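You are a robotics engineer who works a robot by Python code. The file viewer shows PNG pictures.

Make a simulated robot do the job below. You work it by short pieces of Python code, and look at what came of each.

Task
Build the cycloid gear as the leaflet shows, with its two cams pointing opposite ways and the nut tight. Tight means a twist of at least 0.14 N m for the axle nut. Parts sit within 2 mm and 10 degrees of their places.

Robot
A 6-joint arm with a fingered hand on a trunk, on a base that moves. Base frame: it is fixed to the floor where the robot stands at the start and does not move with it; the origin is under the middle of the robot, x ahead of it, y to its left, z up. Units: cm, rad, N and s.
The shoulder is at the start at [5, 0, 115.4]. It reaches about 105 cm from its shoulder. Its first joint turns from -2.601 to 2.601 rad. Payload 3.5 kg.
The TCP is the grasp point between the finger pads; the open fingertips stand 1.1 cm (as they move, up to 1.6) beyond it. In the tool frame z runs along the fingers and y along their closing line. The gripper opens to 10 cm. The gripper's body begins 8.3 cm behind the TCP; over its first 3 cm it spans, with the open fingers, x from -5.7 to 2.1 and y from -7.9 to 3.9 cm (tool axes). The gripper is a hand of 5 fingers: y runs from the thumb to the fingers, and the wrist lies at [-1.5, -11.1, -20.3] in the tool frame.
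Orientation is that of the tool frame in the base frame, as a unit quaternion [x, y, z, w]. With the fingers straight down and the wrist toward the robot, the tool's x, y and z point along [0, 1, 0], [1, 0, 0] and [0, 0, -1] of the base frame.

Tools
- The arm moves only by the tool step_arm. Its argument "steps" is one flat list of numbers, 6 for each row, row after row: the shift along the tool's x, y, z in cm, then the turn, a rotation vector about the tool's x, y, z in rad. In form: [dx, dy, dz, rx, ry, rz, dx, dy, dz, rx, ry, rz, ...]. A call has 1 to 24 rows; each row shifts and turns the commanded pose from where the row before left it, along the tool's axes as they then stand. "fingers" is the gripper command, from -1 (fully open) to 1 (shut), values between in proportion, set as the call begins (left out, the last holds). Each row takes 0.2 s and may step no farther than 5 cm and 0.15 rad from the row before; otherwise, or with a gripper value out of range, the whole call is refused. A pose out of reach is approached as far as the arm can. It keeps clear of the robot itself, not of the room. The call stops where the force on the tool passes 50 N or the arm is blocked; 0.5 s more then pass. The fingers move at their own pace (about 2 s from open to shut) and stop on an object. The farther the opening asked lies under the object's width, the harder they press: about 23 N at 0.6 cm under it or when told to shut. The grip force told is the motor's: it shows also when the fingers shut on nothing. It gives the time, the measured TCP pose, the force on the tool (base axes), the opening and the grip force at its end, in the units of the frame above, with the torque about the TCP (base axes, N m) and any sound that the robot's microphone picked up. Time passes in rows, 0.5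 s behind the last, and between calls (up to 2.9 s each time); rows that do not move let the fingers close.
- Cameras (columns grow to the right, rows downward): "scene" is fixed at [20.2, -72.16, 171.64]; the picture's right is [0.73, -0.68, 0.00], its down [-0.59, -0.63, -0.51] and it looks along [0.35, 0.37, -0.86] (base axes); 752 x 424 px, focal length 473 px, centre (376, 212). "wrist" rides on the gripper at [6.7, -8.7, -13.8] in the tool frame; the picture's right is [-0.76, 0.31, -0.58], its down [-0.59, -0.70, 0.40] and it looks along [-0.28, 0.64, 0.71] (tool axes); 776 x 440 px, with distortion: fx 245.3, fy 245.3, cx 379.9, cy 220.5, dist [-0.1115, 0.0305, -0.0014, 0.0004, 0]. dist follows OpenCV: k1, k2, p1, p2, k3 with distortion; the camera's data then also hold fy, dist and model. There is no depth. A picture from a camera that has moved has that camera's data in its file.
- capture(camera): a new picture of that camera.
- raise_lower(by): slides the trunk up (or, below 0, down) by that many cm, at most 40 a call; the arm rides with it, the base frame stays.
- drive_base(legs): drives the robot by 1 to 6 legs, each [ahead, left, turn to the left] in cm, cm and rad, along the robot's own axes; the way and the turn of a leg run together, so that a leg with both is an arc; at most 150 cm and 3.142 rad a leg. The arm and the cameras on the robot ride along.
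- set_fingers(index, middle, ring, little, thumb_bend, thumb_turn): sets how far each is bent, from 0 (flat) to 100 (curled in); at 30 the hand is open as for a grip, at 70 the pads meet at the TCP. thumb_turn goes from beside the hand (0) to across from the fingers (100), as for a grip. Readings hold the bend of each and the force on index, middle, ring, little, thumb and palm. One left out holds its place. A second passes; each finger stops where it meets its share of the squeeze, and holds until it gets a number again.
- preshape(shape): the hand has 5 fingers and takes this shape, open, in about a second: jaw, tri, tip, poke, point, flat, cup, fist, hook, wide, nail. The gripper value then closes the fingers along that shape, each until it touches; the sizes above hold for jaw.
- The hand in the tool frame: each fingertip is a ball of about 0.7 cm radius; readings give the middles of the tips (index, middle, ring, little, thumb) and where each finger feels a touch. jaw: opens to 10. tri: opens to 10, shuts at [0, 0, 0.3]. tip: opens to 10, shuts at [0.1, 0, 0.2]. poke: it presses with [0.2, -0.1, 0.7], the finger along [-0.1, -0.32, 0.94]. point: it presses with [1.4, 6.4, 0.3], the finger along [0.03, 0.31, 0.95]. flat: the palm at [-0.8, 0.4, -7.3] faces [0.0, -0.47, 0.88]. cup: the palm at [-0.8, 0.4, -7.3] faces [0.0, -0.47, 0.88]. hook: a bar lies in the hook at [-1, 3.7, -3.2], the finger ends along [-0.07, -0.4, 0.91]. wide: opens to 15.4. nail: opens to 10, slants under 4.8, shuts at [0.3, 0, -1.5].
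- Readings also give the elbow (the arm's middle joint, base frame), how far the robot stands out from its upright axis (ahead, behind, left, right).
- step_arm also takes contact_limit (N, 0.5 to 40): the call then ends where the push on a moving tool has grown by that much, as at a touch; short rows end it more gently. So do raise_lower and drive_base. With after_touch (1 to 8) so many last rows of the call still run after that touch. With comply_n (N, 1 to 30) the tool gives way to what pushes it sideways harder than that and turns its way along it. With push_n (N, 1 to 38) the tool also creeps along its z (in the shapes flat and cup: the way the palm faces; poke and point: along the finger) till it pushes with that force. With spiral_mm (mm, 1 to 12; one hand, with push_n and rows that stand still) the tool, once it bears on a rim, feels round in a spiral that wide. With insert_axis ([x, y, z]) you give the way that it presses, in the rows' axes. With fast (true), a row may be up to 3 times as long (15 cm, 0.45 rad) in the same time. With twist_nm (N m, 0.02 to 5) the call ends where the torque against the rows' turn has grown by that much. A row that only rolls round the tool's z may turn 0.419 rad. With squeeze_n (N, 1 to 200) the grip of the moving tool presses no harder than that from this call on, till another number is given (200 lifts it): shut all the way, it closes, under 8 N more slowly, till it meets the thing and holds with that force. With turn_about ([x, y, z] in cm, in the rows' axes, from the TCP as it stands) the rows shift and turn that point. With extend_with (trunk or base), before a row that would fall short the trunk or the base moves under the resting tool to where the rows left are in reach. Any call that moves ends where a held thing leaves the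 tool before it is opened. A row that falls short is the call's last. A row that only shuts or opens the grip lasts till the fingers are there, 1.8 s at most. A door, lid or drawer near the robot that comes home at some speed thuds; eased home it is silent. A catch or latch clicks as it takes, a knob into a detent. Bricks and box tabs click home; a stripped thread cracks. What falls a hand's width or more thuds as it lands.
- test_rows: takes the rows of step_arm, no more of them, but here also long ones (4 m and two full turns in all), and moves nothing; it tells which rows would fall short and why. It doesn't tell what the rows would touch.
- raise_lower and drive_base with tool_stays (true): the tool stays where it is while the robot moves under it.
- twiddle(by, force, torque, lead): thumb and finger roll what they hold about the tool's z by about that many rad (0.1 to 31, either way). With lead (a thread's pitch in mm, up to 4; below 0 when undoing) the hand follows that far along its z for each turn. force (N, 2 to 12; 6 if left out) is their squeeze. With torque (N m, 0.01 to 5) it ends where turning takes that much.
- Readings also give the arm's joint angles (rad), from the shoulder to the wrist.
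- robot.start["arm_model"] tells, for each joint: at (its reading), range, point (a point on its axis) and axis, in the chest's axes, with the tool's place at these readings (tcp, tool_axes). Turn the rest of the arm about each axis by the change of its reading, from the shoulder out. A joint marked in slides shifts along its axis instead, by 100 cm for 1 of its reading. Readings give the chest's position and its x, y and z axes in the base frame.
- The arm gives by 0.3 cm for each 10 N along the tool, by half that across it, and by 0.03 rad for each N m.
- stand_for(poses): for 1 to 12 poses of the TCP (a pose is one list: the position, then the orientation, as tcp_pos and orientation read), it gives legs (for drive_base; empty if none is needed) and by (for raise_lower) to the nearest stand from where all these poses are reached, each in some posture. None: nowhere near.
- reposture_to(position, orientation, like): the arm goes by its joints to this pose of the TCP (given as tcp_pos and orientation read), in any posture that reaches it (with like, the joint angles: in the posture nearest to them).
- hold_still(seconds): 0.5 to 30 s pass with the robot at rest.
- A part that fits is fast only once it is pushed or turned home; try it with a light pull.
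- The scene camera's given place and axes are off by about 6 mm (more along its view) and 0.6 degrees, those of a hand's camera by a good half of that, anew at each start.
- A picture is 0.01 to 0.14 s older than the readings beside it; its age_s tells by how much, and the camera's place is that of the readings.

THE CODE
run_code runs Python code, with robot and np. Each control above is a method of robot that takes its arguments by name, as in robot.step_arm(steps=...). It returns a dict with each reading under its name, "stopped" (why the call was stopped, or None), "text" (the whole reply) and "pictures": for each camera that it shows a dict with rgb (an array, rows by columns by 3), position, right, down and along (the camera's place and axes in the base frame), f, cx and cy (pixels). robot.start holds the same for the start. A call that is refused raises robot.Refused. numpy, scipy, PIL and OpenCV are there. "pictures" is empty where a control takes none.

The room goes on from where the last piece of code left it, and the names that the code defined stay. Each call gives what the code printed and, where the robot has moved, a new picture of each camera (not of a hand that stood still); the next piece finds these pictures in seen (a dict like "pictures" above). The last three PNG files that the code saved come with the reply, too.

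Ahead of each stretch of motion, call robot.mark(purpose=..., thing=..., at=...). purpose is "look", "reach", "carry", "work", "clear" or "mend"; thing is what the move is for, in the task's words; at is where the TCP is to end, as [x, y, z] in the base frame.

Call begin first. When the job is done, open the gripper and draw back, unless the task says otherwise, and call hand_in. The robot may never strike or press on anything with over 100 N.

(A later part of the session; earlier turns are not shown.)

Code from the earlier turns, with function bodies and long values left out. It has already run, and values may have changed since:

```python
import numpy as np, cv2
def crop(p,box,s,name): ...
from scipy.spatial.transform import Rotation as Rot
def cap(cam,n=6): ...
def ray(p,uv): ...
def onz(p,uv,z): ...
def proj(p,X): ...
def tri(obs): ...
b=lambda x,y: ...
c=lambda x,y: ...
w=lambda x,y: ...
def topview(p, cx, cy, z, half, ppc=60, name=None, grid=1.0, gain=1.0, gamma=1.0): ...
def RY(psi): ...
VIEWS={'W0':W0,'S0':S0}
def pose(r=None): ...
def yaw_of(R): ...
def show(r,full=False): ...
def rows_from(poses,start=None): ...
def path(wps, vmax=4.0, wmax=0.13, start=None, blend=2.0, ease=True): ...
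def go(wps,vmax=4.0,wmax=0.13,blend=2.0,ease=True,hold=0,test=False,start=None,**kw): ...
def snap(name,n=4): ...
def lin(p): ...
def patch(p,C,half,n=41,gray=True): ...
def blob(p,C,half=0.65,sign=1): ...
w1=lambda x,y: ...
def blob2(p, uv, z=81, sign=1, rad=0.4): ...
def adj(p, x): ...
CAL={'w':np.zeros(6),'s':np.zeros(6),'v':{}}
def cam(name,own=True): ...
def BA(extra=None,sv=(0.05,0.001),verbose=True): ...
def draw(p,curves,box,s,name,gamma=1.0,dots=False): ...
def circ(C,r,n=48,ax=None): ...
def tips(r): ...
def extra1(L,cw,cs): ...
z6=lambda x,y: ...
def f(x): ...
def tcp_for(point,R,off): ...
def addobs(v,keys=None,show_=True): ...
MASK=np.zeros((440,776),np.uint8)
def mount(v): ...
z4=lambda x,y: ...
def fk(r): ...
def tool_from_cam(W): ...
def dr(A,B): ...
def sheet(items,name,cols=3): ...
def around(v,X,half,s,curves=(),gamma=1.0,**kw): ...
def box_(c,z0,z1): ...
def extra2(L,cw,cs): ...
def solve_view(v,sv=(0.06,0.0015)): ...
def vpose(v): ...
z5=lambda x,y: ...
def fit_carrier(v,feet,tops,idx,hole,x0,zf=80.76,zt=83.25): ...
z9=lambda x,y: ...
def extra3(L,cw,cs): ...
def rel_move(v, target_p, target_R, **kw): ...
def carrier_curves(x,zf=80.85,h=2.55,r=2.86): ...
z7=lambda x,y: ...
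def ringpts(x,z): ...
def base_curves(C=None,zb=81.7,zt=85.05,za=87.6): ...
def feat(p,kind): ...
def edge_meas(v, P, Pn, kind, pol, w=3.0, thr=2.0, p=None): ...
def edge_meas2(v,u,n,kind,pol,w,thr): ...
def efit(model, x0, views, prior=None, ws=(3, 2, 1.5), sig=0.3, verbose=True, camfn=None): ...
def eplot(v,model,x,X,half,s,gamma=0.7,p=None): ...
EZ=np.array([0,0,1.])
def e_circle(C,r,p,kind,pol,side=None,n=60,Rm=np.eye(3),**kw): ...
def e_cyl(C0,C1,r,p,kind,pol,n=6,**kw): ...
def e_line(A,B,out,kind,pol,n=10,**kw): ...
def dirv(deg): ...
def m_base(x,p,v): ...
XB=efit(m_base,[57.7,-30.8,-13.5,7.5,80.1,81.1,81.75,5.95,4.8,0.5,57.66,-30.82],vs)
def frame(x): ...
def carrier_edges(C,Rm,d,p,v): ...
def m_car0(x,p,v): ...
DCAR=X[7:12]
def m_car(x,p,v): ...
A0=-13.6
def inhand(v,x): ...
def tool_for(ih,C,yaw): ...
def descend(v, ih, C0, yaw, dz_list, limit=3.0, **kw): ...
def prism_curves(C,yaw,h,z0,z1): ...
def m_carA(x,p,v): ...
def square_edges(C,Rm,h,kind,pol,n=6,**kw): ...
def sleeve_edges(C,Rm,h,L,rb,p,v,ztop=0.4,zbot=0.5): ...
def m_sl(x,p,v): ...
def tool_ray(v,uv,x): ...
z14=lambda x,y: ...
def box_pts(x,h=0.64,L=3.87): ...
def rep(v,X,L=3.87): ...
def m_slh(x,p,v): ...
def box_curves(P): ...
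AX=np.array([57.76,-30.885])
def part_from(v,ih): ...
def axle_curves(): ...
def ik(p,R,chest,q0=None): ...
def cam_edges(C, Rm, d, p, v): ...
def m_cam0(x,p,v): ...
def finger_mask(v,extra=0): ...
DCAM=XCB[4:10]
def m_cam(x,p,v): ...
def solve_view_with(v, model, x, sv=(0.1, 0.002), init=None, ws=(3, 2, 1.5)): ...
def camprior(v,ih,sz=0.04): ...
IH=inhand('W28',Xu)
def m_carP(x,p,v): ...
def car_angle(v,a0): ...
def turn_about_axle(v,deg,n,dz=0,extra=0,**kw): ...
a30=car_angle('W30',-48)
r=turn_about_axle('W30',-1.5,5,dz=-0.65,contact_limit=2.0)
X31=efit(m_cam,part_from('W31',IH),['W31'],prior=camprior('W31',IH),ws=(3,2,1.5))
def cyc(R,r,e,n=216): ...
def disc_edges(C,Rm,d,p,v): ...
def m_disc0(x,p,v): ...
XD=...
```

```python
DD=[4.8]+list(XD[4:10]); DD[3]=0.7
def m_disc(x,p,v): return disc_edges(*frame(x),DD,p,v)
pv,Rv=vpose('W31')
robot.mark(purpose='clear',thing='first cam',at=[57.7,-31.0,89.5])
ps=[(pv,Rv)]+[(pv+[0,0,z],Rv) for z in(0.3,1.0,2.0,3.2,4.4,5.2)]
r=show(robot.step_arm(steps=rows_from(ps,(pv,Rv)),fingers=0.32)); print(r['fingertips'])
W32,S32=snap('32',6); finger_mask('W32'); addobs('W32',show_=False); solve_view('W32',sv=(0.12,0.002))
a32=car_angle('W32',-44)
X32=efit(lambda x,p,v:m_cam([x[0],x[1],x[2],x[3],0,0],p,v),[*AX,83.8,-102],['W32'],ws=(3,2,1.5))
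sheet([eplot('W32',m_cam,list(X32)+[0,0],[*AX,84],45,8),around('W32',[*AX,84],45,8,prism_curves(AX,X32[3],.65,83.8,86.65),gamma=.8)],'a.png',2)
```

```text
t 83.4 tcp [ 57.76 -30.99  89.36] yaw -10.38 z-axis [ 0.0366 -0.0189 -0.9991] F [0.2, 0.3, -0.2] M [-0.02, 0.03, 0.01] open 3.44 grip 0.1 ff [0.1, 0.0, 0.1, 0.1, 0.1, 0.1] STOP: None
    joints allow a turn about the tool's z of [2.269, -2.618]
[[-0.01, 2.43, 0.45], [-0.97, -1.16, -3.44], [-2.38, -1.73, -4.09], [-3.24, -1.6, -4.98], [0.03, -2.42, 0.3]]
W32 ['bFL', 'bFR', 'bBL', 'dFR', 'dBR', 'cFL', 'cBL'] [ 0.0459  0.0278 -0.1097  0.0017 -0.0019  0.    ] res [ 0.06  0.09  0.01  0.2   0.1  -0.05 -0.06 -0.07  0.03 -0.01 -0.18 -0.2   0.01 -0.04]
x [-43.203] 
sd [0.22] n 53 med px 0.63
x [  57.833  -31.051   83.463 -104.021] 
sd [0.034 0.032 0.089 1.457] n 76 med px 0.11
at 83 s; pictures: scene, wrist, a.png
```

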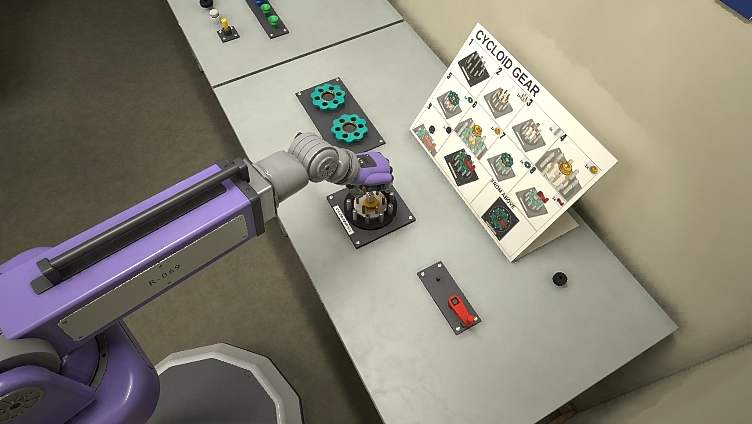

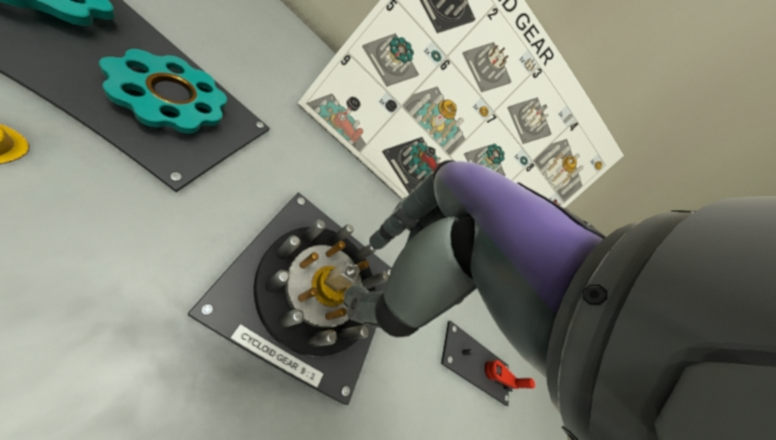

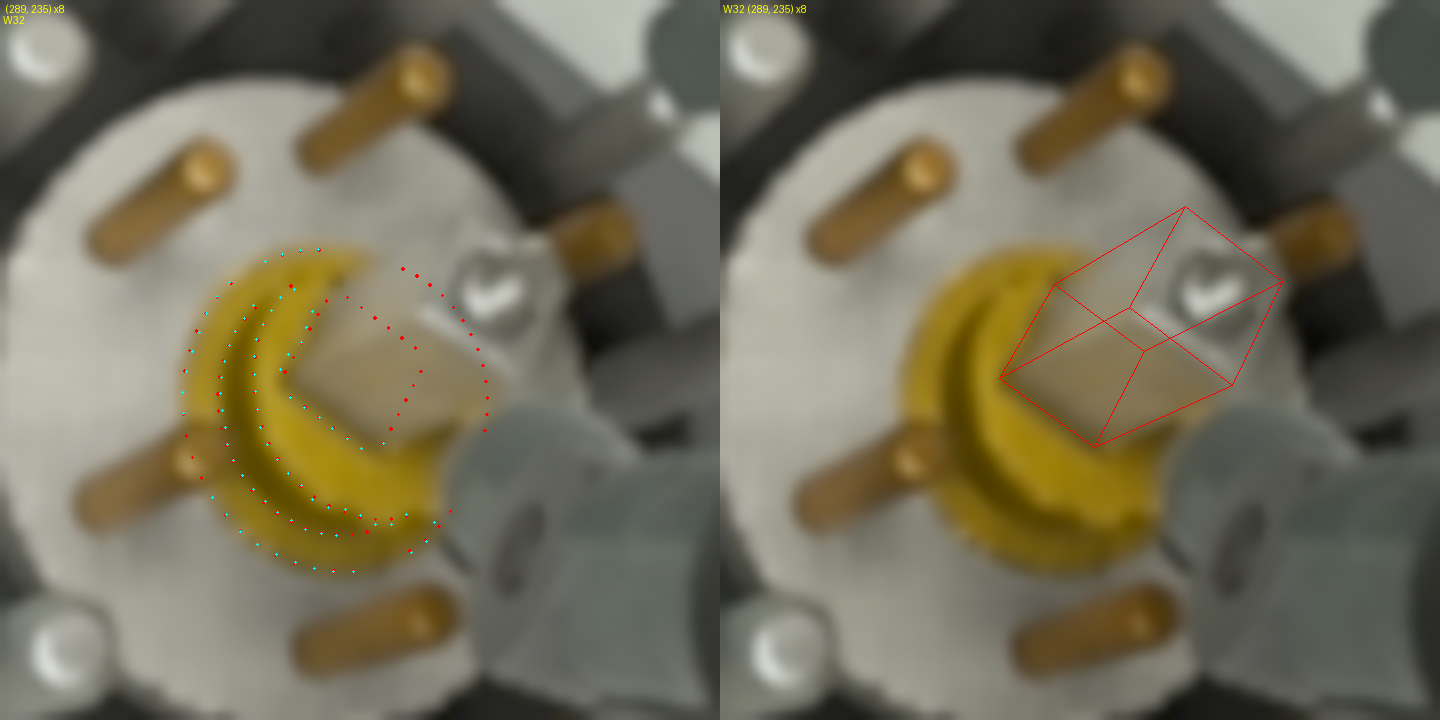

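```python
def disc_grasp(X,k,zc=0.3):
    # pinch line: index in the hollow at phi+k, thumb on the opposite lobe; ball centres zc under the top face
    psi=(X[3]+k+180)%360-180; R=RY(psi); mid=np.array(X[:3])-0.29*dirv(psi)-[0,0,zc]
    return tcp_for(mid,R,[0.02,-0.1,0.27]),R
XR=list(XD[:4])+[0,0]; pg,Rg=disc_grasp(XR,-80); print(pg,yaw_of(Rg))
robot.mark(purpose='reach',thing='first disc',at=[float(x) for x in pg])
r=rel_move('W32',pg+[0,0,4.5],Rg,vmax=3.0,fingers=-1,hold=1); print(r['fingertips'])
W33,S33=snap('33',6); finger_mask('W33'); addobs('W33'); solve_view('W33',sv=(0.12,0.002))
X33=efit(m_disc,XR,['W33'],prior=lambda x:[x[4]/.002,x[5]/.002,(x[2]-XD[2])/0.05],ws=(4,2,1.5))
eplot('W33',m_disc,X33,X33[:3],90,5).save('a.png')
XC1=efit(lambda x,p,v:m_cam([x[0],x[1],x[2],x[3],0,0],p,v)[4:],[*AX,83.77,-104],['W32','S33'],ws=(2,1.5))
around('S33',[*AX,84],30,14,carrier_curves([*AX,np.radians(A0-30)],82.78)+[circ(np.r_[AX,83.77]+.29*dirv(-104),1.47)]).save('b.png')
```

```text
[ 68.53417602 -10.94711002  82.58419536] 8.432515583760221
t 86.0 tcp [ 68.67 -10.97  86.92] yaw 8.76 z-axis [-0.0065 -0.0076 -0.9999] F [0.5, 0.5, 0.0] M [0.02, 0.0, 0.03] open 9.93 grip 0.0 ff [0.0, 0.0, 0.0, 0.0, 0.0, 0.0] STOP: None
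    joints allow a turn about the tool's z of [2.094, -2.094]
[[0.12, 5.46, -0.11], [-0.88, -1.09, -3.27], [-2.3, -1.73, -4.09], [-3.34, -1.61, -4.91], [-0.01, -5.73, 0.3]]
W33 bBL [434.2 398.3] [ 0.21 -0.51]
W33 dFR [330.6 381.7] [ 1.55 -0.23]
W33 dBL [273.6 109.9] [1.06 1.2 ]
W33 ['bBL', 'dFR', 'dBL'] [-0.0828 -0.0859 -0.1468 -0.0005  0.0005  0.0003] res [ 0.19  0.04 -0.19 -0.06  0.02  0.  ]
x [ 68.74  -10.895  82.595  88.256   0.001   0.001] 
sd [0.01  0.005 0.019 0.088 0.002 0.002] n 222 med px 0.16
x [  57.767  -30.933   83.867 -124.623] 
sd [0.01  0.008 0.022 1.182] n 146 med px 0.13
at 86 s; pictures: scene, wrist, a.png, b.png
```

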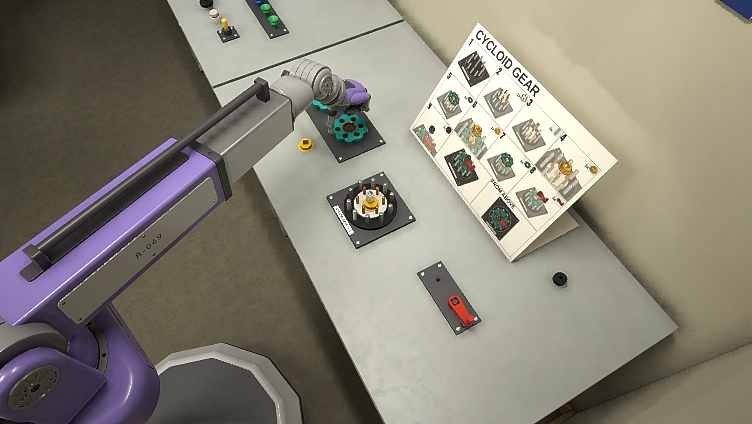

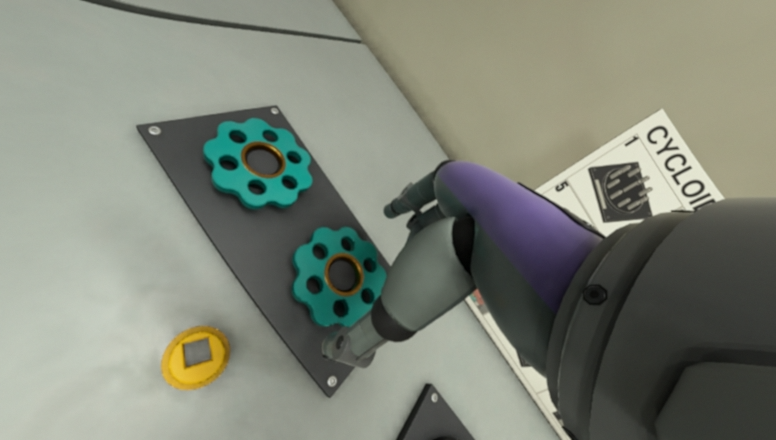

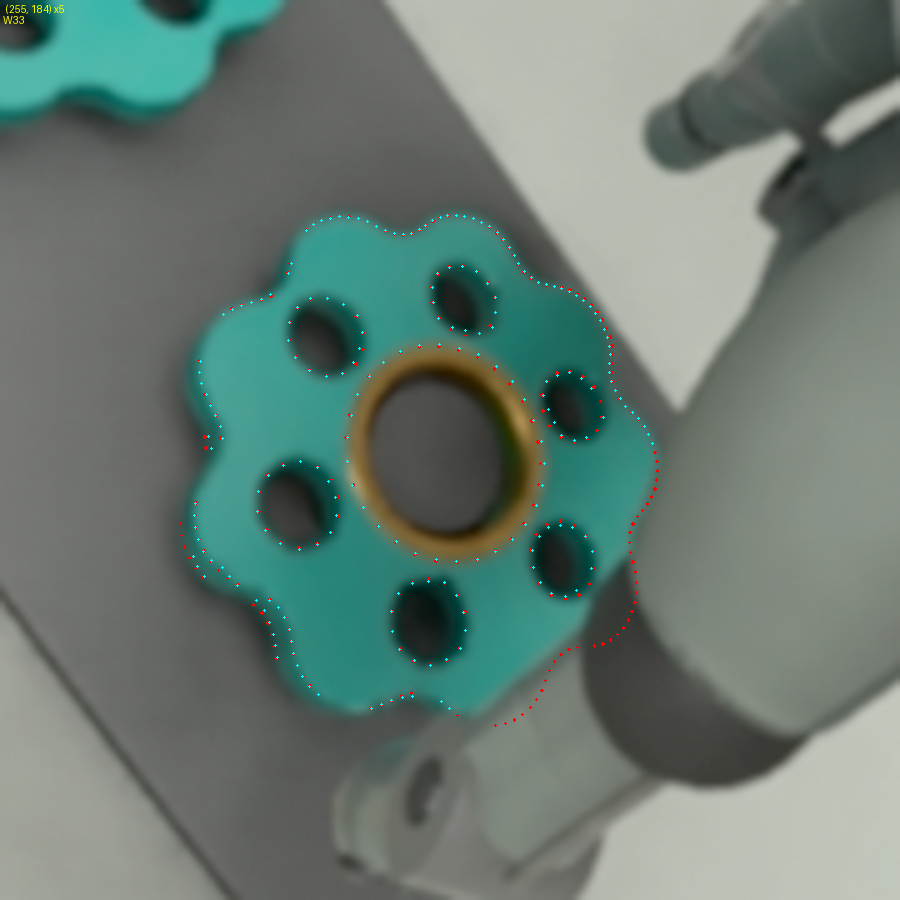

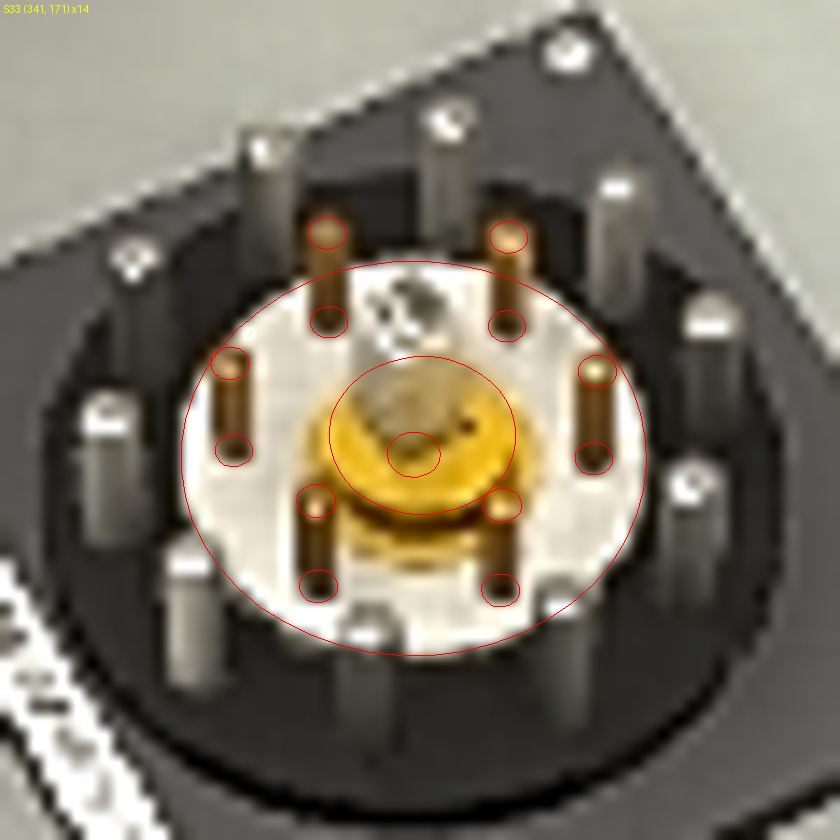

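```python
pg,Rg=disc_grasp(X33,-80,0.32); print(pg,yaw_of(Rg))
r=rel_move('W33',pg,Rg,vmax=1.1,hold=1)
W34,S34=snap('34',6); finger_mask('W34'); addobs('W34',show_=False)
solve_view_with('W34',m_disc,X33,init=CAL['v']['W33'],sv=(0.1,0.002))
pv,Rv=vpose('W34'); print(pv,yaw_of(Rv),'disc in tool',inhand('W34',X33)[0],'err in tool',Rv.T@(pg-pv))
pc=cam('W34'); T=pv+np.array(r['fingertips'])@Rv.T
sheet([eplot('W34',m_disc,X33,X33[:3],100,3.6),around('W34',X33[:3],100,3.6,[(circ(t,0.7,ax=t-pc['position']),(0,0,255)) for t in T],gamma=.7)],'a.png',2)
```

```text
[ 68.55484595 -10.94198176  82.54515119] 8.255893693133315
t 87.8 tcp [ 68.94 -10.96  82.56] yaw 8.03 z-axis [ 0.0054  0.0032 -1.    ] F [0.0, -0.8, 0.2] M [-0.01, 0.01, 0.02] open 9.93 grip 0.1 ff [0.0, 0.0, 0.1, 0.1, 0.0, 0.1] STOP: None
    joints allow a turn about the tool's z of [2.094, -2.094]
x [-0.055  0.076 -0.223  0.001  0.001  0.   ] 
sd [0.027 0.023 0.015 0.001 0.001 0.001] n 174 med px 0.14
[ 68.71849529 -10.93138064  82.56395933] 8.1022524367535 disc in tool [ 0.03315389  0.02659289 -0.03097791] err in tool [ 0.01252594 -0.16360281  0.01801272]
at 88 s; pictures: scene, wrist, a.png
```

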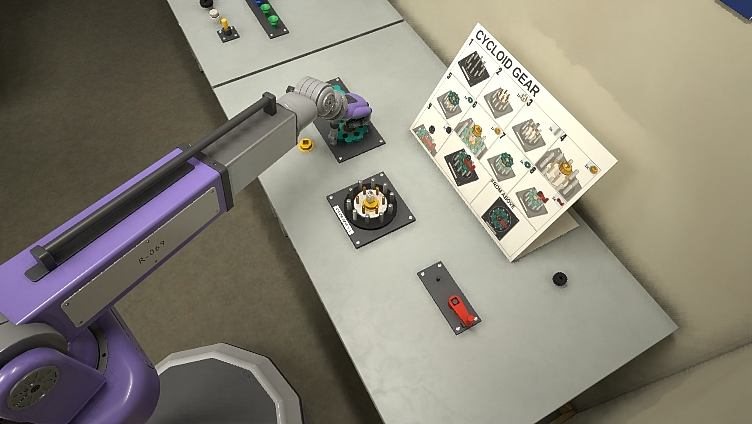

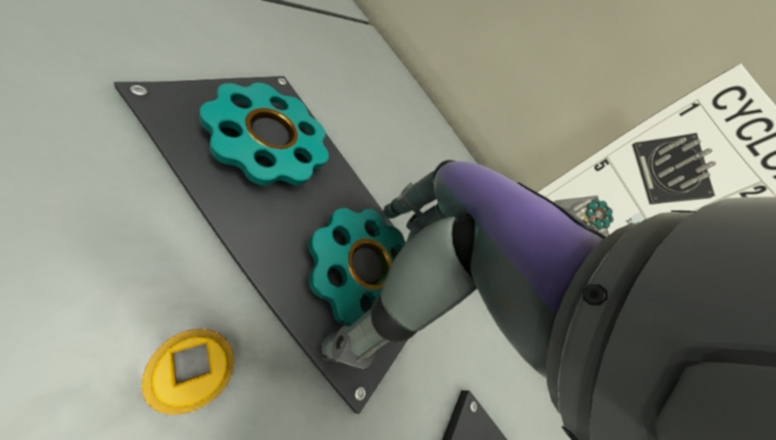

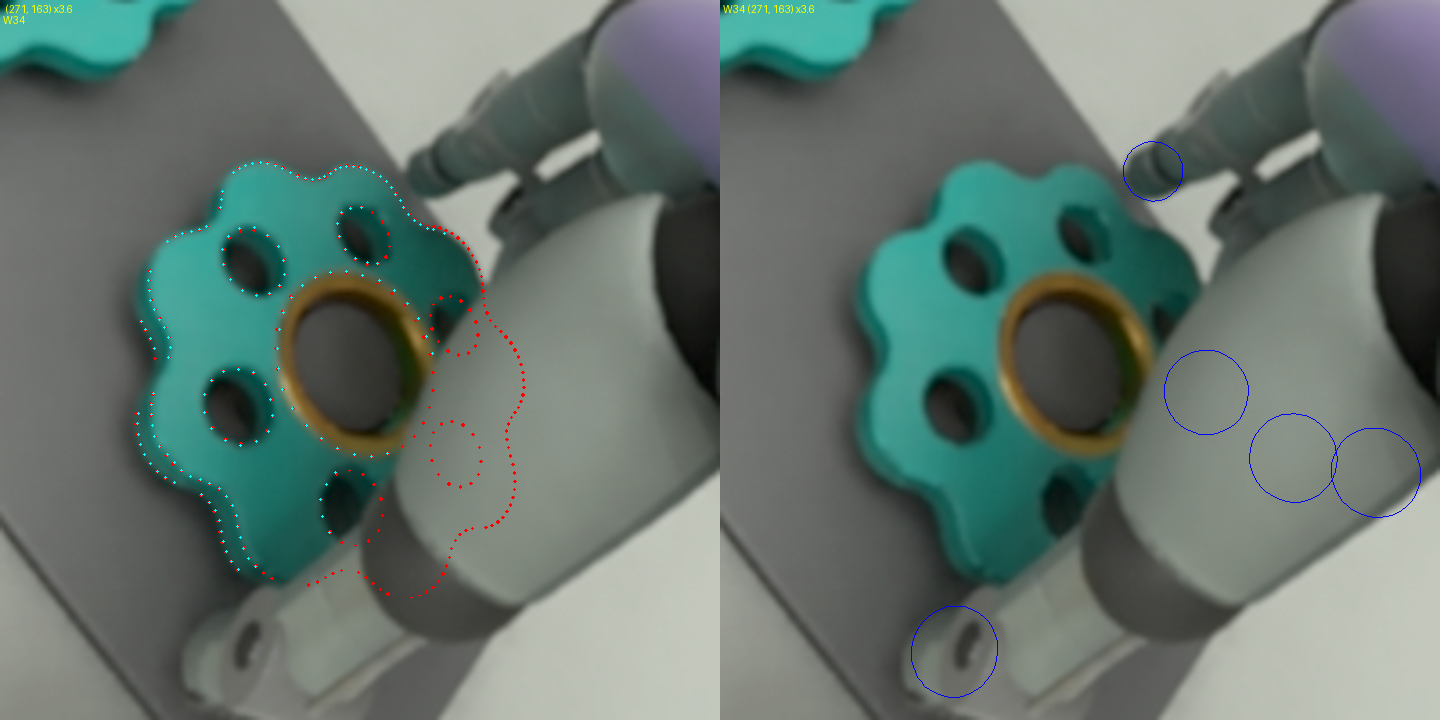

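```python
r=show(robot.step_arm(steps=[0.01,-0.14,0.02,0,0,0]+[0]*6*6,fingers=-0.48,squeeze_n=12)); print(r['fingertips'],r['bend'])
W35,S35=snap('35',6); finger_mask('W35'); addobs('W35',show_=False); solve_view('W35',sv=(0.12,0.002))
X35=efit(m_disc,X33,['W35'],ws=(4,2,1.5)); print(inhand('W35',X35)[0],inhand('W35',X35)[1][:,2])
eplot('W35',m_disc,X35,X35[:3],90,5).save('a.png')
```

```text
t 89.7 tcp [ 68.75 -10.84  82.63] yaw 8.03 z-axis [ 0.0054  0.0032 -1.    ] F [0.3, 0.0, 0.4] M [0.02, -0.03, 0.03] open 8.29 grip 12.1 ff [11.5, 0.0, 0.0, 0.0, 11.2, 0.0] STOP: None
    mean force [0.0, -0.06, 0.84]
    touch [[-0.05, 4.22, 0.11], None, None, None, [0.0, -4.2, 0.25]]
    joints allow a turn about the tool's z of [2.094, -2.094]
[[-0.04, 4.67, 0.23], [-0.81, -1.64, -4.71], [-2.31, -1.98, -5.24], [-3.2, -1.74, -6.11], [-0.02, -4.8, 0.34]] [38.0, 100.0, 100.0, 100.0, 38.0, 99.0]
W35 ['bBL', 'dFR', 'dBL'] [-0.0551  0.0112 -0.0489 -0.0006  0.0001 -0.0007] res [ 0.08  0.01 -0.05 -0.03 -0.03  0.03]
x [ 68.768 -10.874  82.604  87.966  -0.006   0.004] 
sd [0.022 0.006 0.034 0.119 0.005 0.004] n 148 med px 0.14
[ 0.0038108   0.23308778 -0.00522728] [ 0.00811411  0.01034006 -0.99991362]
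at 90 s; pictures: scene, wrist, a.png
```

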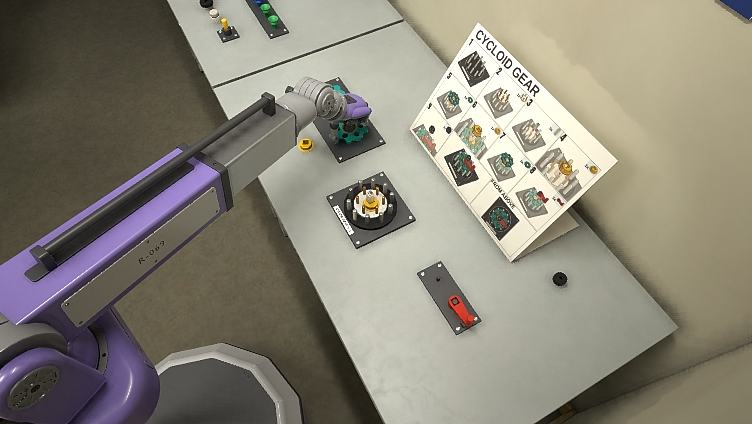

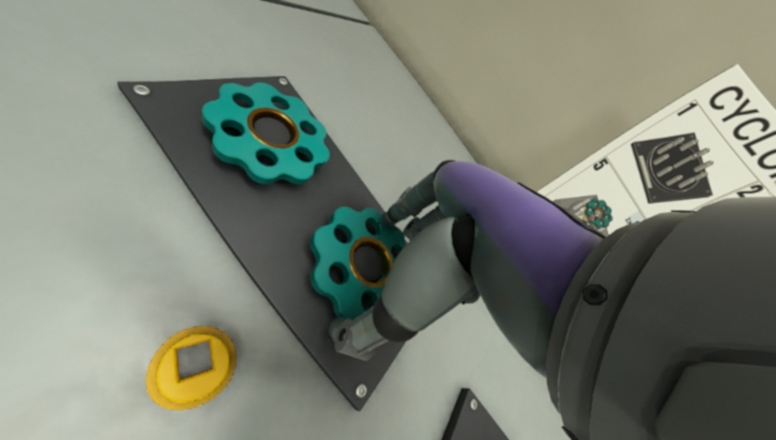

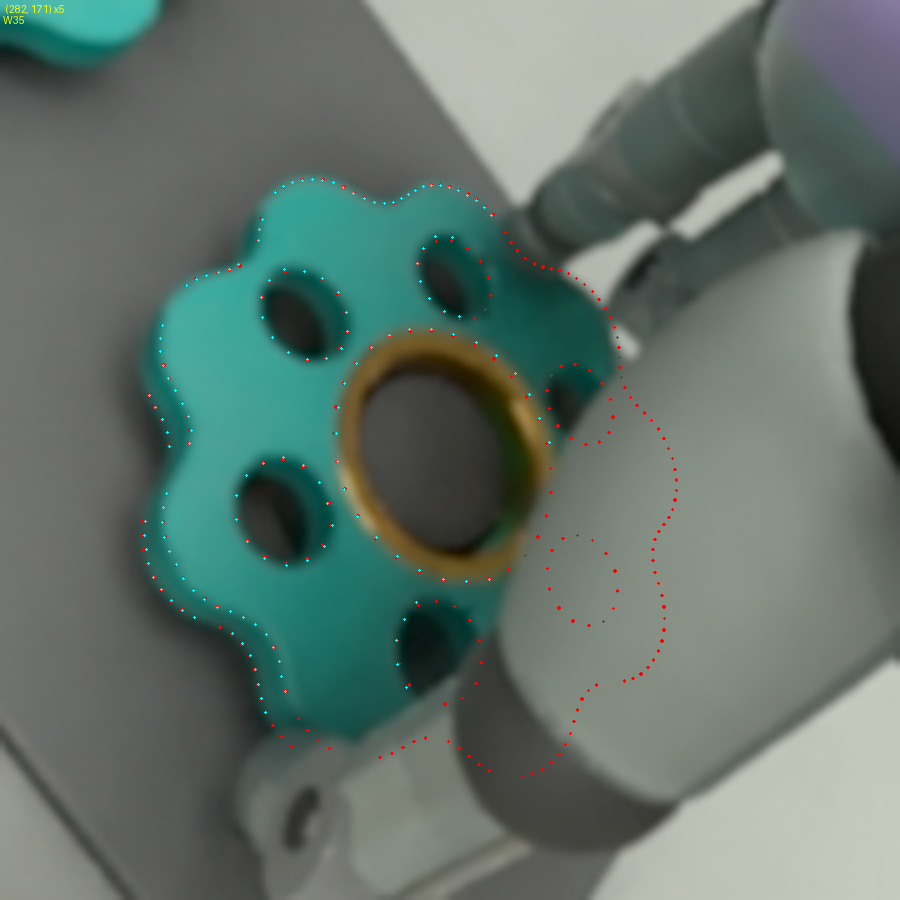

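```python
IH=inhand('W35',X35); pv,Rv=vpose('W35'); TH1=-104.5; C1=AX+0.29*dirv(TH1)[:2]; PH1=A0-90+240-(TH1-(A0-90))/9
pt,Rt=tool_for(IH,np.r_[C1,88.7],PH1); print(pt,yaw_of(Rt))
robot.mark(purpose='carry',thing='first disc onto the first cam',at=[float(pt[0]),float(pt[1]),84.2])
mid=pv+0.35*(pt-pv); mid[2]=89.2
ps=[(pv+[0,0,z],Rv) for z in(0.4,1.2)]+path([(pv+[0,0,3.5],Rv),(mid,RY(22)),(pt,Rt)],vmax=2.2,wmax=0.1,blend=2.0,start=(pv+[0,0,1.2],Rv))
r=show(robot.step_arm(steps=rows_from(ps,(pv,Rv))+[0]*12)); print(r['fingertips'],len(ps))
W36,S36=snap('36',6); finger_mask('W36'); addobs('W36'); solve_view('W36',sv=(0.12,0.002))
X36=efit(m_disc,part_from('W36',IH),['W36'],ws=(5,3,2,1.5)); print(inhand('W36',X36)[0],inhand('W36',X36)[1][:,2],C1,PH1)
sheet([eplot('W36',m_disc,X36,X36[:3],90,4),around('W36',[*AX,84],120,3,[circ(np.r_[AX,0]+4.8*dirv(A0-90+36*k)+85.55*EZ,0.42) for k in range(10)],gamma=.7)],'a.png',2)
```

```text
[ 57.56229122 -31.3623927   88.69233211] 56.608464709462595
t 93.4 tcp [ 57.86 -31.46  88.79] yaw 56.64 z-axis [-0.0004  0.0126 -0.9999] F [0.7, -0.4, -0.3] M [0.02, -0.02, -0.02] open 8.29 grip 11.8 ff [11.0, 0.0, 0.1, 0.1, 10.8, 0.1] STOP: None
    mean force [-0.23, -0.18, -0.43]
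    touch [[-0.05, 4.16, 0.02], None, None, None, [0.03, -4.2, 0.35]]
    joints allow a turn about the tool's z of [3.316, -1.396]
[[-0.04, 4.67, 0.23], [-0.82, -1.56, -4.95], [-2.28, -1.89, -5.49], [-3.15, -1.65, -6.19], [-0.02, -4.8, 0.34]] 16
W36 bFL [272.7 198.7] [1.32 0.58]
W36 bFR [230.9 348.4] [1.96 0.62]
W36 dFR [343.7 161.7] [0.94 0.47]
W36 dBL [403.6 101.1] None
W36 ['bFL', 'bFR', 'dFR'] [-0.11   -0.0489 -0.0292  0.0001 -0.0004  0.0005] res [ 0.01  0.02 -0.04 -0.02  0.01 -0.01]
x [ 57.731 -31.236  88.572 136.182  -0.025  -0.013] 
sd [0.022 0.015 0.04  0.138 0.005 0.005] n 155 med px 0.19
[0.01187129 0.27325824 0.11999836] [ 0.0323476   0.02677086 -0.99911809] [ 57.6873898  -31.16576282] 136.5
at 93 s; pictures: scene, wrist, a.png
```

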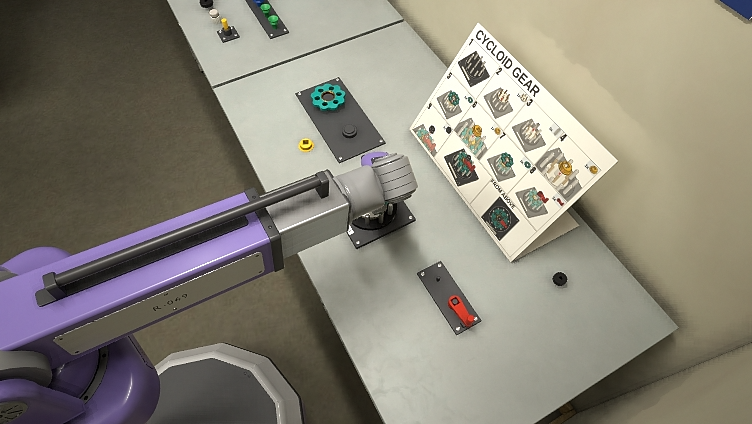

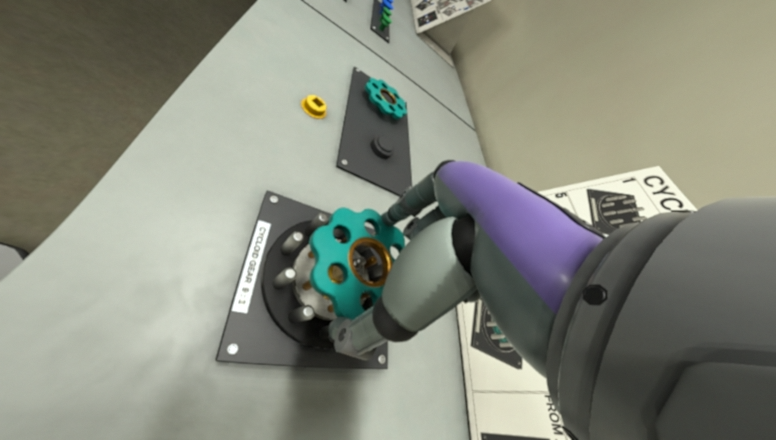

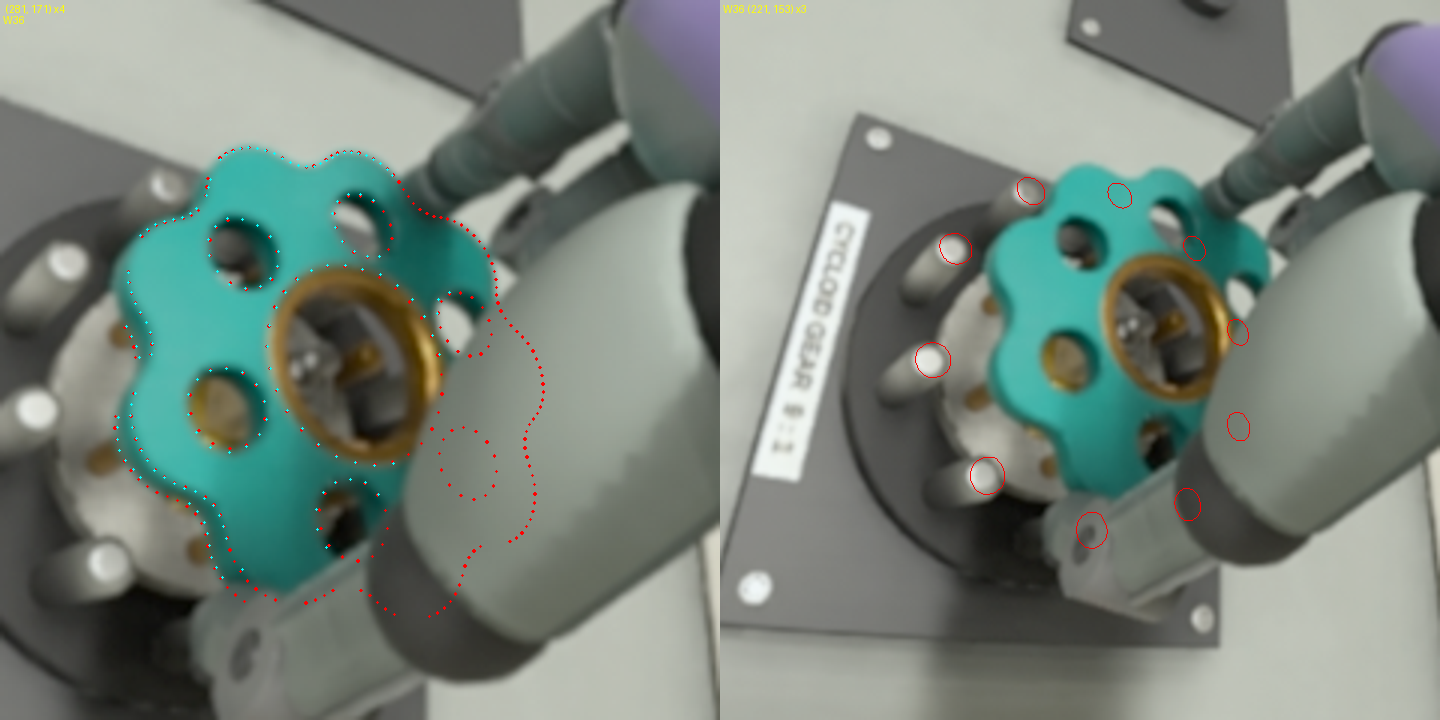

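```python
def addobs2(v,show_=False):
    global MASK
    old=MASK; MASK=VIEWS[v]['mask']; addobs(v,show_=show_); MASK=old
def mask_part(v,C,r,h=0.0):
    m=VIEWS[v]['mask'].copy(); p=cam(v); P=np.vstack([circ(C,r),circ(np.array(C)-[0,0,h],r)])
    cv2.fillConvexPoly(m,cv2.convexHull(np.int32(np.round(proj(p,P)))),1); return m
def refine_view(v,C,r,h=0.7,sv=(0.15,0.0025)):
    m0=VIEWS[v]['mask']; VIEWS[v]['mask']=cv2.dilate(mask_part(v,C,r,h),np.ones((5,5),np.uint8)); old=CAL['v'][v].copy()
    solve_view_with(v,m_base,XB,sv=sv,ws=(1.5,1.5)); VIEWS[v]['mask']=m0; print('view change',(CAL['v'][v]-old).round(3))
addobs2('W36'); solve_view('W36',sv=(0.12,0.002)); refine_view('W36',X36[:3],4.7)
X36=efit(m_disc,X36,['W36'],ws=(1.5,1.5))
Xu=X36.copy(); Xu[4:6]*=0.8; IH=inhand('W36',Xu)
r=descend('W36',IH,np.r_[C1,X36[2]],PH1,[0.2,0.4,0.5,0.5,0.3,X36[2]-86.55-1.9,0],limit=2.5); print(r['fingertips'])
W37,S37=snap('37',8); finger_mask('W37'); addobs2('W37'); solve_view('W37',sv=(0.12,0.002))
X37=efit(m_disc,part_from('W37',IH),['W37'],ws=(3,2,1.5)); refine_view('W37',X37[:3],4.7); X37=efit(m_disc,X37,['W37'],ws=(1.5,1.5)); print(inhand('W37',X37)[0],inhand('W37',X37)[1][:,2],C1,PH1)
sheet([eplot('W37',m_disc,X37,X37[:3],90,4),around('W37',[*AX,85],90,4,[circ(np.r_[AX,0]+4.8*dirv(A0-90+36*k)+85.55*EZ,0.42) for k in range(10)],gamma=.7)],'a.png',2)
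```

```text
W36 ['bFL', 'bFR', 'dFR'] [-0.1081 -0.0495 -0.0301  0.0001 -0.0005  0.0005] res [ 0.02  0.01 -0.04 -0.02 -0.   -0.  ]
x [-0.087 -0.051 -0.001  0.    -0.001  0.001] 
sd [0.051 0.047 0.027 0.002 0.002 0.002] n 104 med px 0.18
view change [ 0.021 -0.002  0.029  0.    -0.001  0.   ]
x [ 57.755 -31.224  88.56  136.189  -0.025  -0.012] 
sd [0.022 0.015 0.039 0.138 0.005 0.005] n 155 med px 0.19
t 95.0 tcp [ 57.85 -31.41  86.64] yaw 57.11 z-axis [-0.0116  0.0243 -0.9996] F [0.7, 0.1, 0.5] M [-0.03, -0.02, -0.01] open 8.29 grip 11.9 ff [11.0, 0.0, 0.1, 0.1, 10.8, 0.0] STOP: None
    touch [[0.06, 4.24, 0.04], None, None, None, [0.09, -4.32, 0.26]]
    joints allow a turn about the tool's z of [3.491, -1.396]
[[-0.04, 4.67, 0.23], [-0.82, -1.56, -4.95], [-2.28, -1.89, -5.49], [-3.15, -1.65, -6.19], [-0.02, -4.8, 0.34]]
W37 ['bFL', 'bFR', 'bBR', 'dFR'] [-0.0651  0.0777 -0.07   -0.0001 -0.0001  0.0011] res [ 0.18  0.04 -0.09  0.09 -0.1  -0.06  0.03 -0.08]
x [ 57.692 -31.192  86.598 136.839  -0.012   0.   ] 
sd [0.022 0.016 0.04  0.119 0.005 0.005] n 154 med px 0.19
x [-0.022  0.08  -0.049 -0.    -0.001  0.002] 
sd [0.049 0.037 0.02  0.002 0.002 0.001] n 106 med px 0.19
view change [ 0.043  0.002  0.021 -0.    -0.001  0.001]
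x [ 57.718 -31.189  86.592 136.822  -0.011   0.002] 
sd [0.022 0.017 0.041 0.119 0.005 0.005] n 154 med px 0.20
[0.02223386 0.26999529 0.1095403 ] [ 0.03097343  0.02441597 -0.99922195] [ 57.6873898  -31.16576282] 136.5
at 95 s; pictures: scene, wrist, a.png
```

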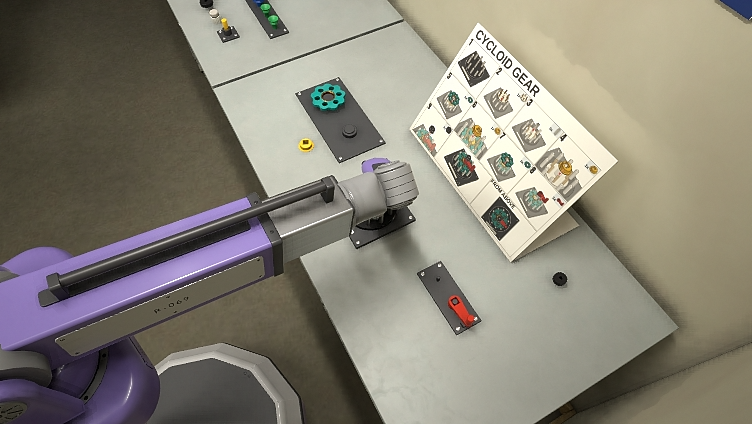

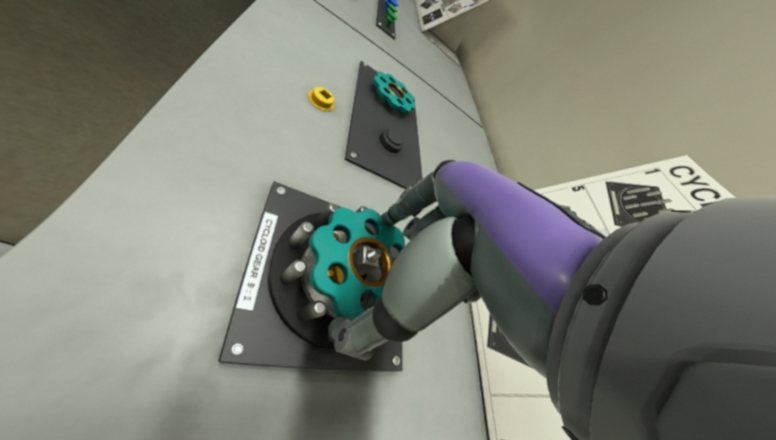

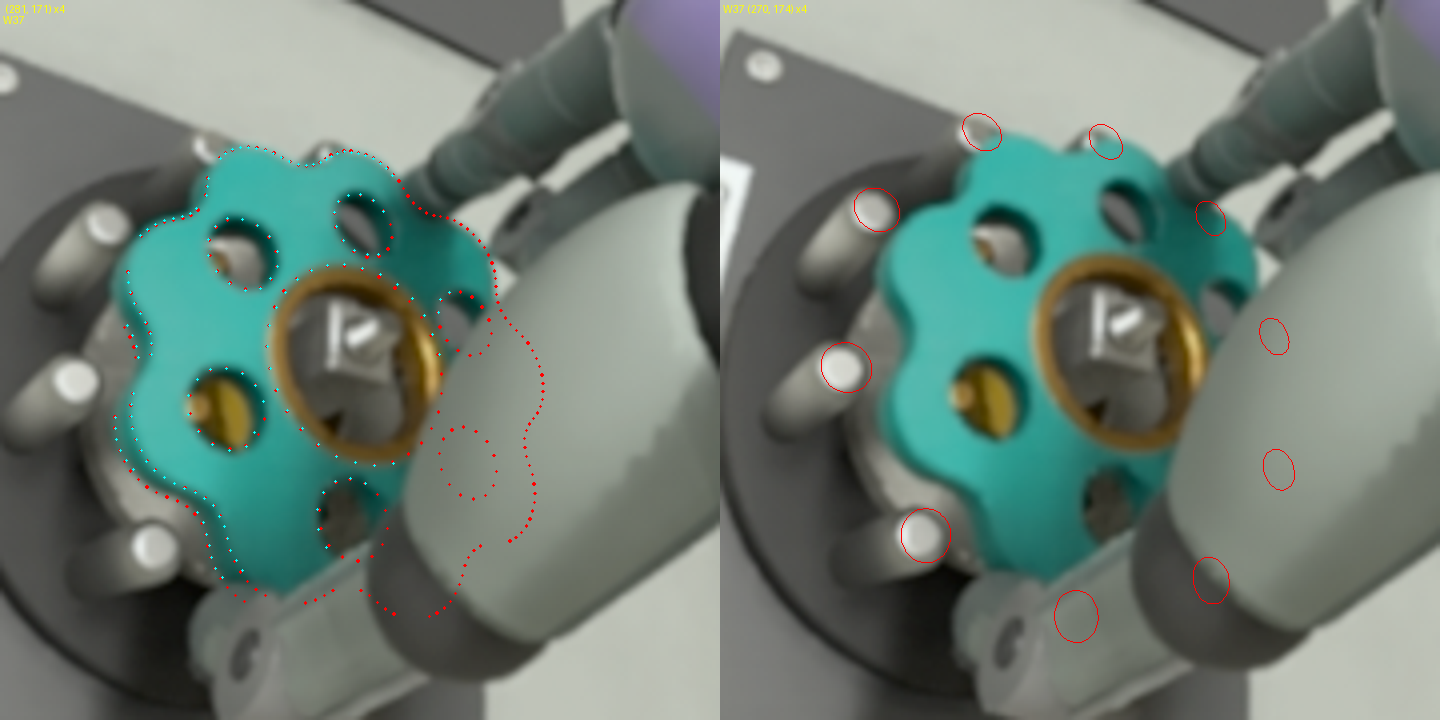

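```python
Xu=X37.copy(); Xu[4:6]*=0.7; IH=inhand('W37',Xu)
r=descend('W37',IH,np.r_[C1,X37[2]],PH1,[0.1]+[0.12]*8+[0.2]*10,limit=3.0); print(r['fingertips'])
W38,S38=snap('38',6); finger_mask('W38'); addobs2('W38'); solve_view('W38',sv=(0.12,0.002))
X38=efit(m_disc,part_from('W38',IH),['W38'],ws=(3,2,1.5)); print(inhand('W38',X38)[0],inhand('W38',X38)[1][:,2],vpose('W38')[0])
sheet([eplot('W38',m_disc,X38,X38[:3],90,4),around('W38',[*AX,85],90,4,gamma=.7)],'a.png',2)
```

```text
t 99.6 tcp [ 57.73 -31.36  83.7 ] yaw 56.62 z-axis [-0.0151  0.04   -0.9991] F [0.3, 0.3, 0.4] M [-0.02, 0.02, 0.03] open 8.3 grip 12.1 ff [10.8, 0.1, 0.0, 0.1, 10.3, 0.0] STOP: stopped in row 19: the force on the tool changed by as much as was asked; the commanded pose now lies on the row's line, as far along as the tool got
    touch [[0.0, 4.29, 0.06], None, None, None, [0.15, -4.21, 0.25]]
    joints allow a turn about the tool's z of [3.665, -1.571]
    stopped in row 19 the force on the tool changed by as much as was asked; the commanded pose now lies on the row's line, as far along as the tool got
[[-0.04, 4.67, 0.23], [-0.82, -1.56, -4.95], [-2.28, -1.89, -5.49], [-3.15, -1.65, -6.19], [-0.02, -4.8, 0.34]]
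W38 ['bFL', 'bBR', 'dFR'] [-0.2597 -0.0656 -0.0493  0.0007 -0.0012  0.0007] res [ 0.06 -0.02 -0.07  0.05 -0.07 -0.07]
x [ 57.66  -31.057  83.64  136.651   0.012  -0.007] 
sd [0.018 0.015 0.035 0.144 0.005 0.006] n 124 med px 0.19
[0.0416679  0.29000232 0.09491646] [ 0.03498489  0.01434231 -0.99928492] [ 57.53649248 -31.32569291  83.72486319]
at 100 s; pictures: scene, wrist, a.png
```

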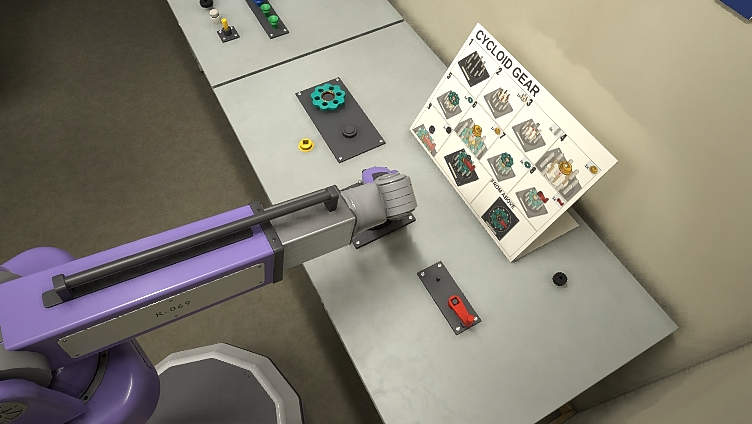

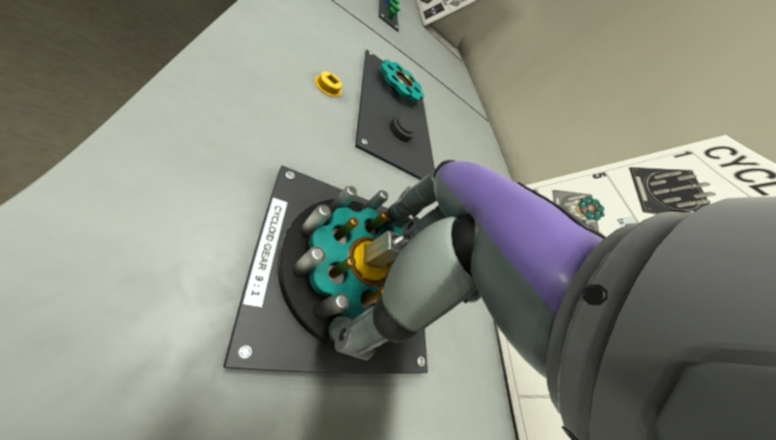

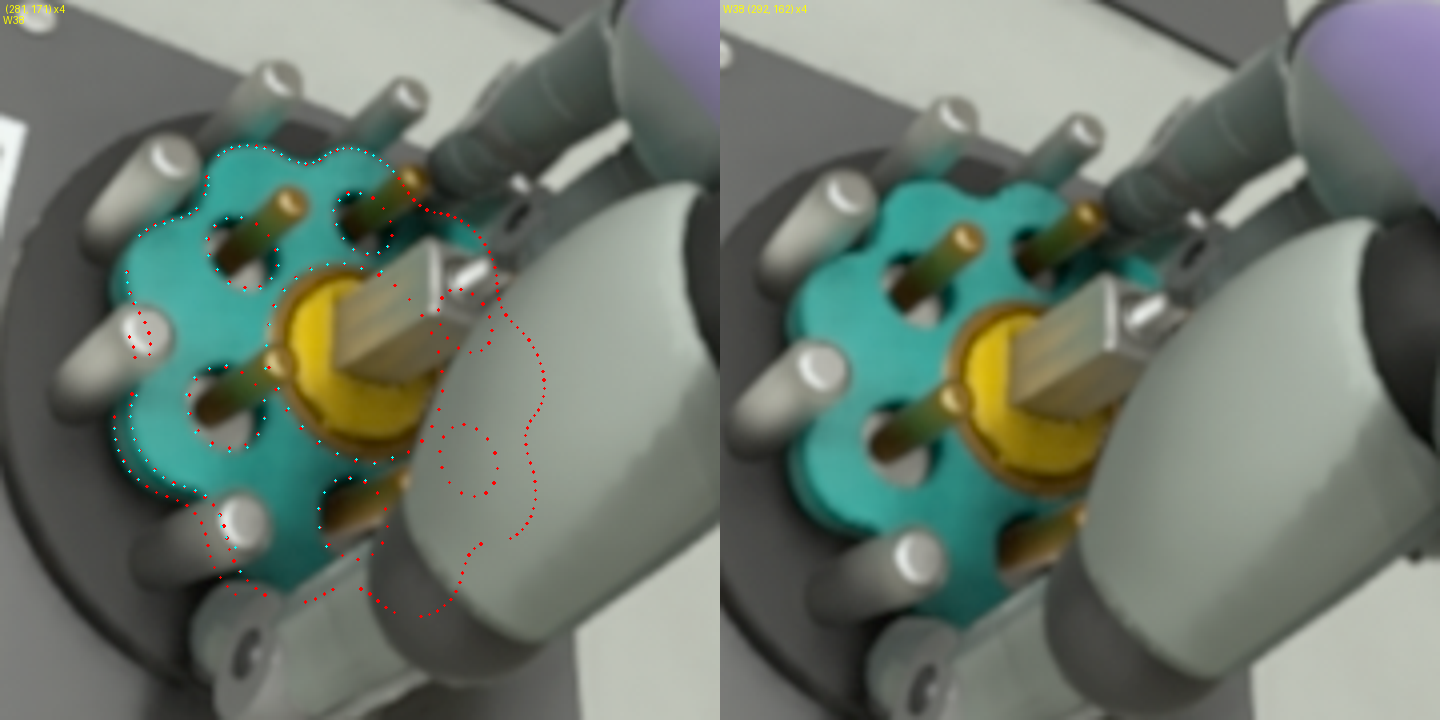

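```python
XA=efit(lambda x,p,v:m_cam([x[0],x[1],x[2],x[3],0,0],p,v),[58.45,-6.6,81.1,-131],['S0','W33','W34','W35','W36','W37'],ws=(6,4,3,2,1.5))
sheet([eplot(v,m_cam,list(XA)+[0,0],XA[:3]-[0,0,.5],h,240/h) for v,h in(('S0',12),('W33',40),('W37',20))],'a.png',3)
def cam_grasp(X,rel,back=0.0):
    psi=(X[3]-rel+180)%360-180; R=RY(psi)@Rot.from_rotvec([-0.02,0,0]).as_matrix(); B=np.array(X[:3])+(DCAM[4]-back)*dirv(X[3])
    return tcp_for(B,R,[0.02,-0.05,0.25]),R
pg,Rg=cam_grasp(XA,150); print(pg,yaw_of(Rg))
pv,Rv=vpose('W38')
robot.mark(purpose='clear',thing='first disc',at=[57.55,-31.3,89.3])
ps=[(pv,Rv)]+[(pv+[0,0,z],Rv) for z in(0.2,0.8,1.8,3.0,4.4,5.6)]
r=show(robot.step_arm(steps=rows_from(ps,(pv,Rv)),fingers=-0.9)); print(r['fingertips'])
W39,S39=snap('39',6); finger_mask('W39'); addobs2('W39'); solve_view('W39',sv=(0.15,0.002))
X39=efit(m_disc,[*C1,83.68,PH1,0,0],['W39'],ws=(3,2,1.5))
sheet([eplot('W39',m_disc,X39,X39[:3],72,5),around('W39',[*AX,85],45,8,prism_curves(AX,-14,.65,83.8,86.65),gamma=.7)],'b.png',2)
```

```text
x [  58.493   -6.309   81.091 -129.568] 
sd [0.004 0.004 0.006 0.688] n 545 med px 0.25
[58.33615479 -6.49119048 81.34163143] 80.43156624854147
t 102.4 tcp [ 57.82 -31.34  89.29] yaw 56.62 z-axis [-0.0151  0.04   -0.9991] F [-1.2, -0.4, 0.2] M [0.02, 0.0, -0.02] open 9.79 grip 0.1 ff [0.1, 0.0, 0.0, 0.0, 0.0, 0.0] STOP: None
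    joints allow a turn about the tool's z of [3.316, -1.396]
[[0.09, 5.23, -0.02], [-0.75, -1.21, -3.32], [-2.35, -1.57, -4.06], [-3.38, -1.56, -4.91], [-0.05, -5.48, 0.28]]
W39 ['bFL', 'bFR', 'bBL', 'dFR'] [-0.1058 -0.0566 -0.1019 -0.0003  0.0003  0.0009] res [ 0.08  0.09 -0.12 -0.05  0.08 -0.01 -0.01 -0.04]
x [ 57.582 -31.094  83.796 136.962  -0.003  -0.001] 
sd [0.016 0.01  0.034 0.117 0.005 0.004] n 179 med px 0.21
at 102 s; pictures: scene, wrist, a.png, b.png
```

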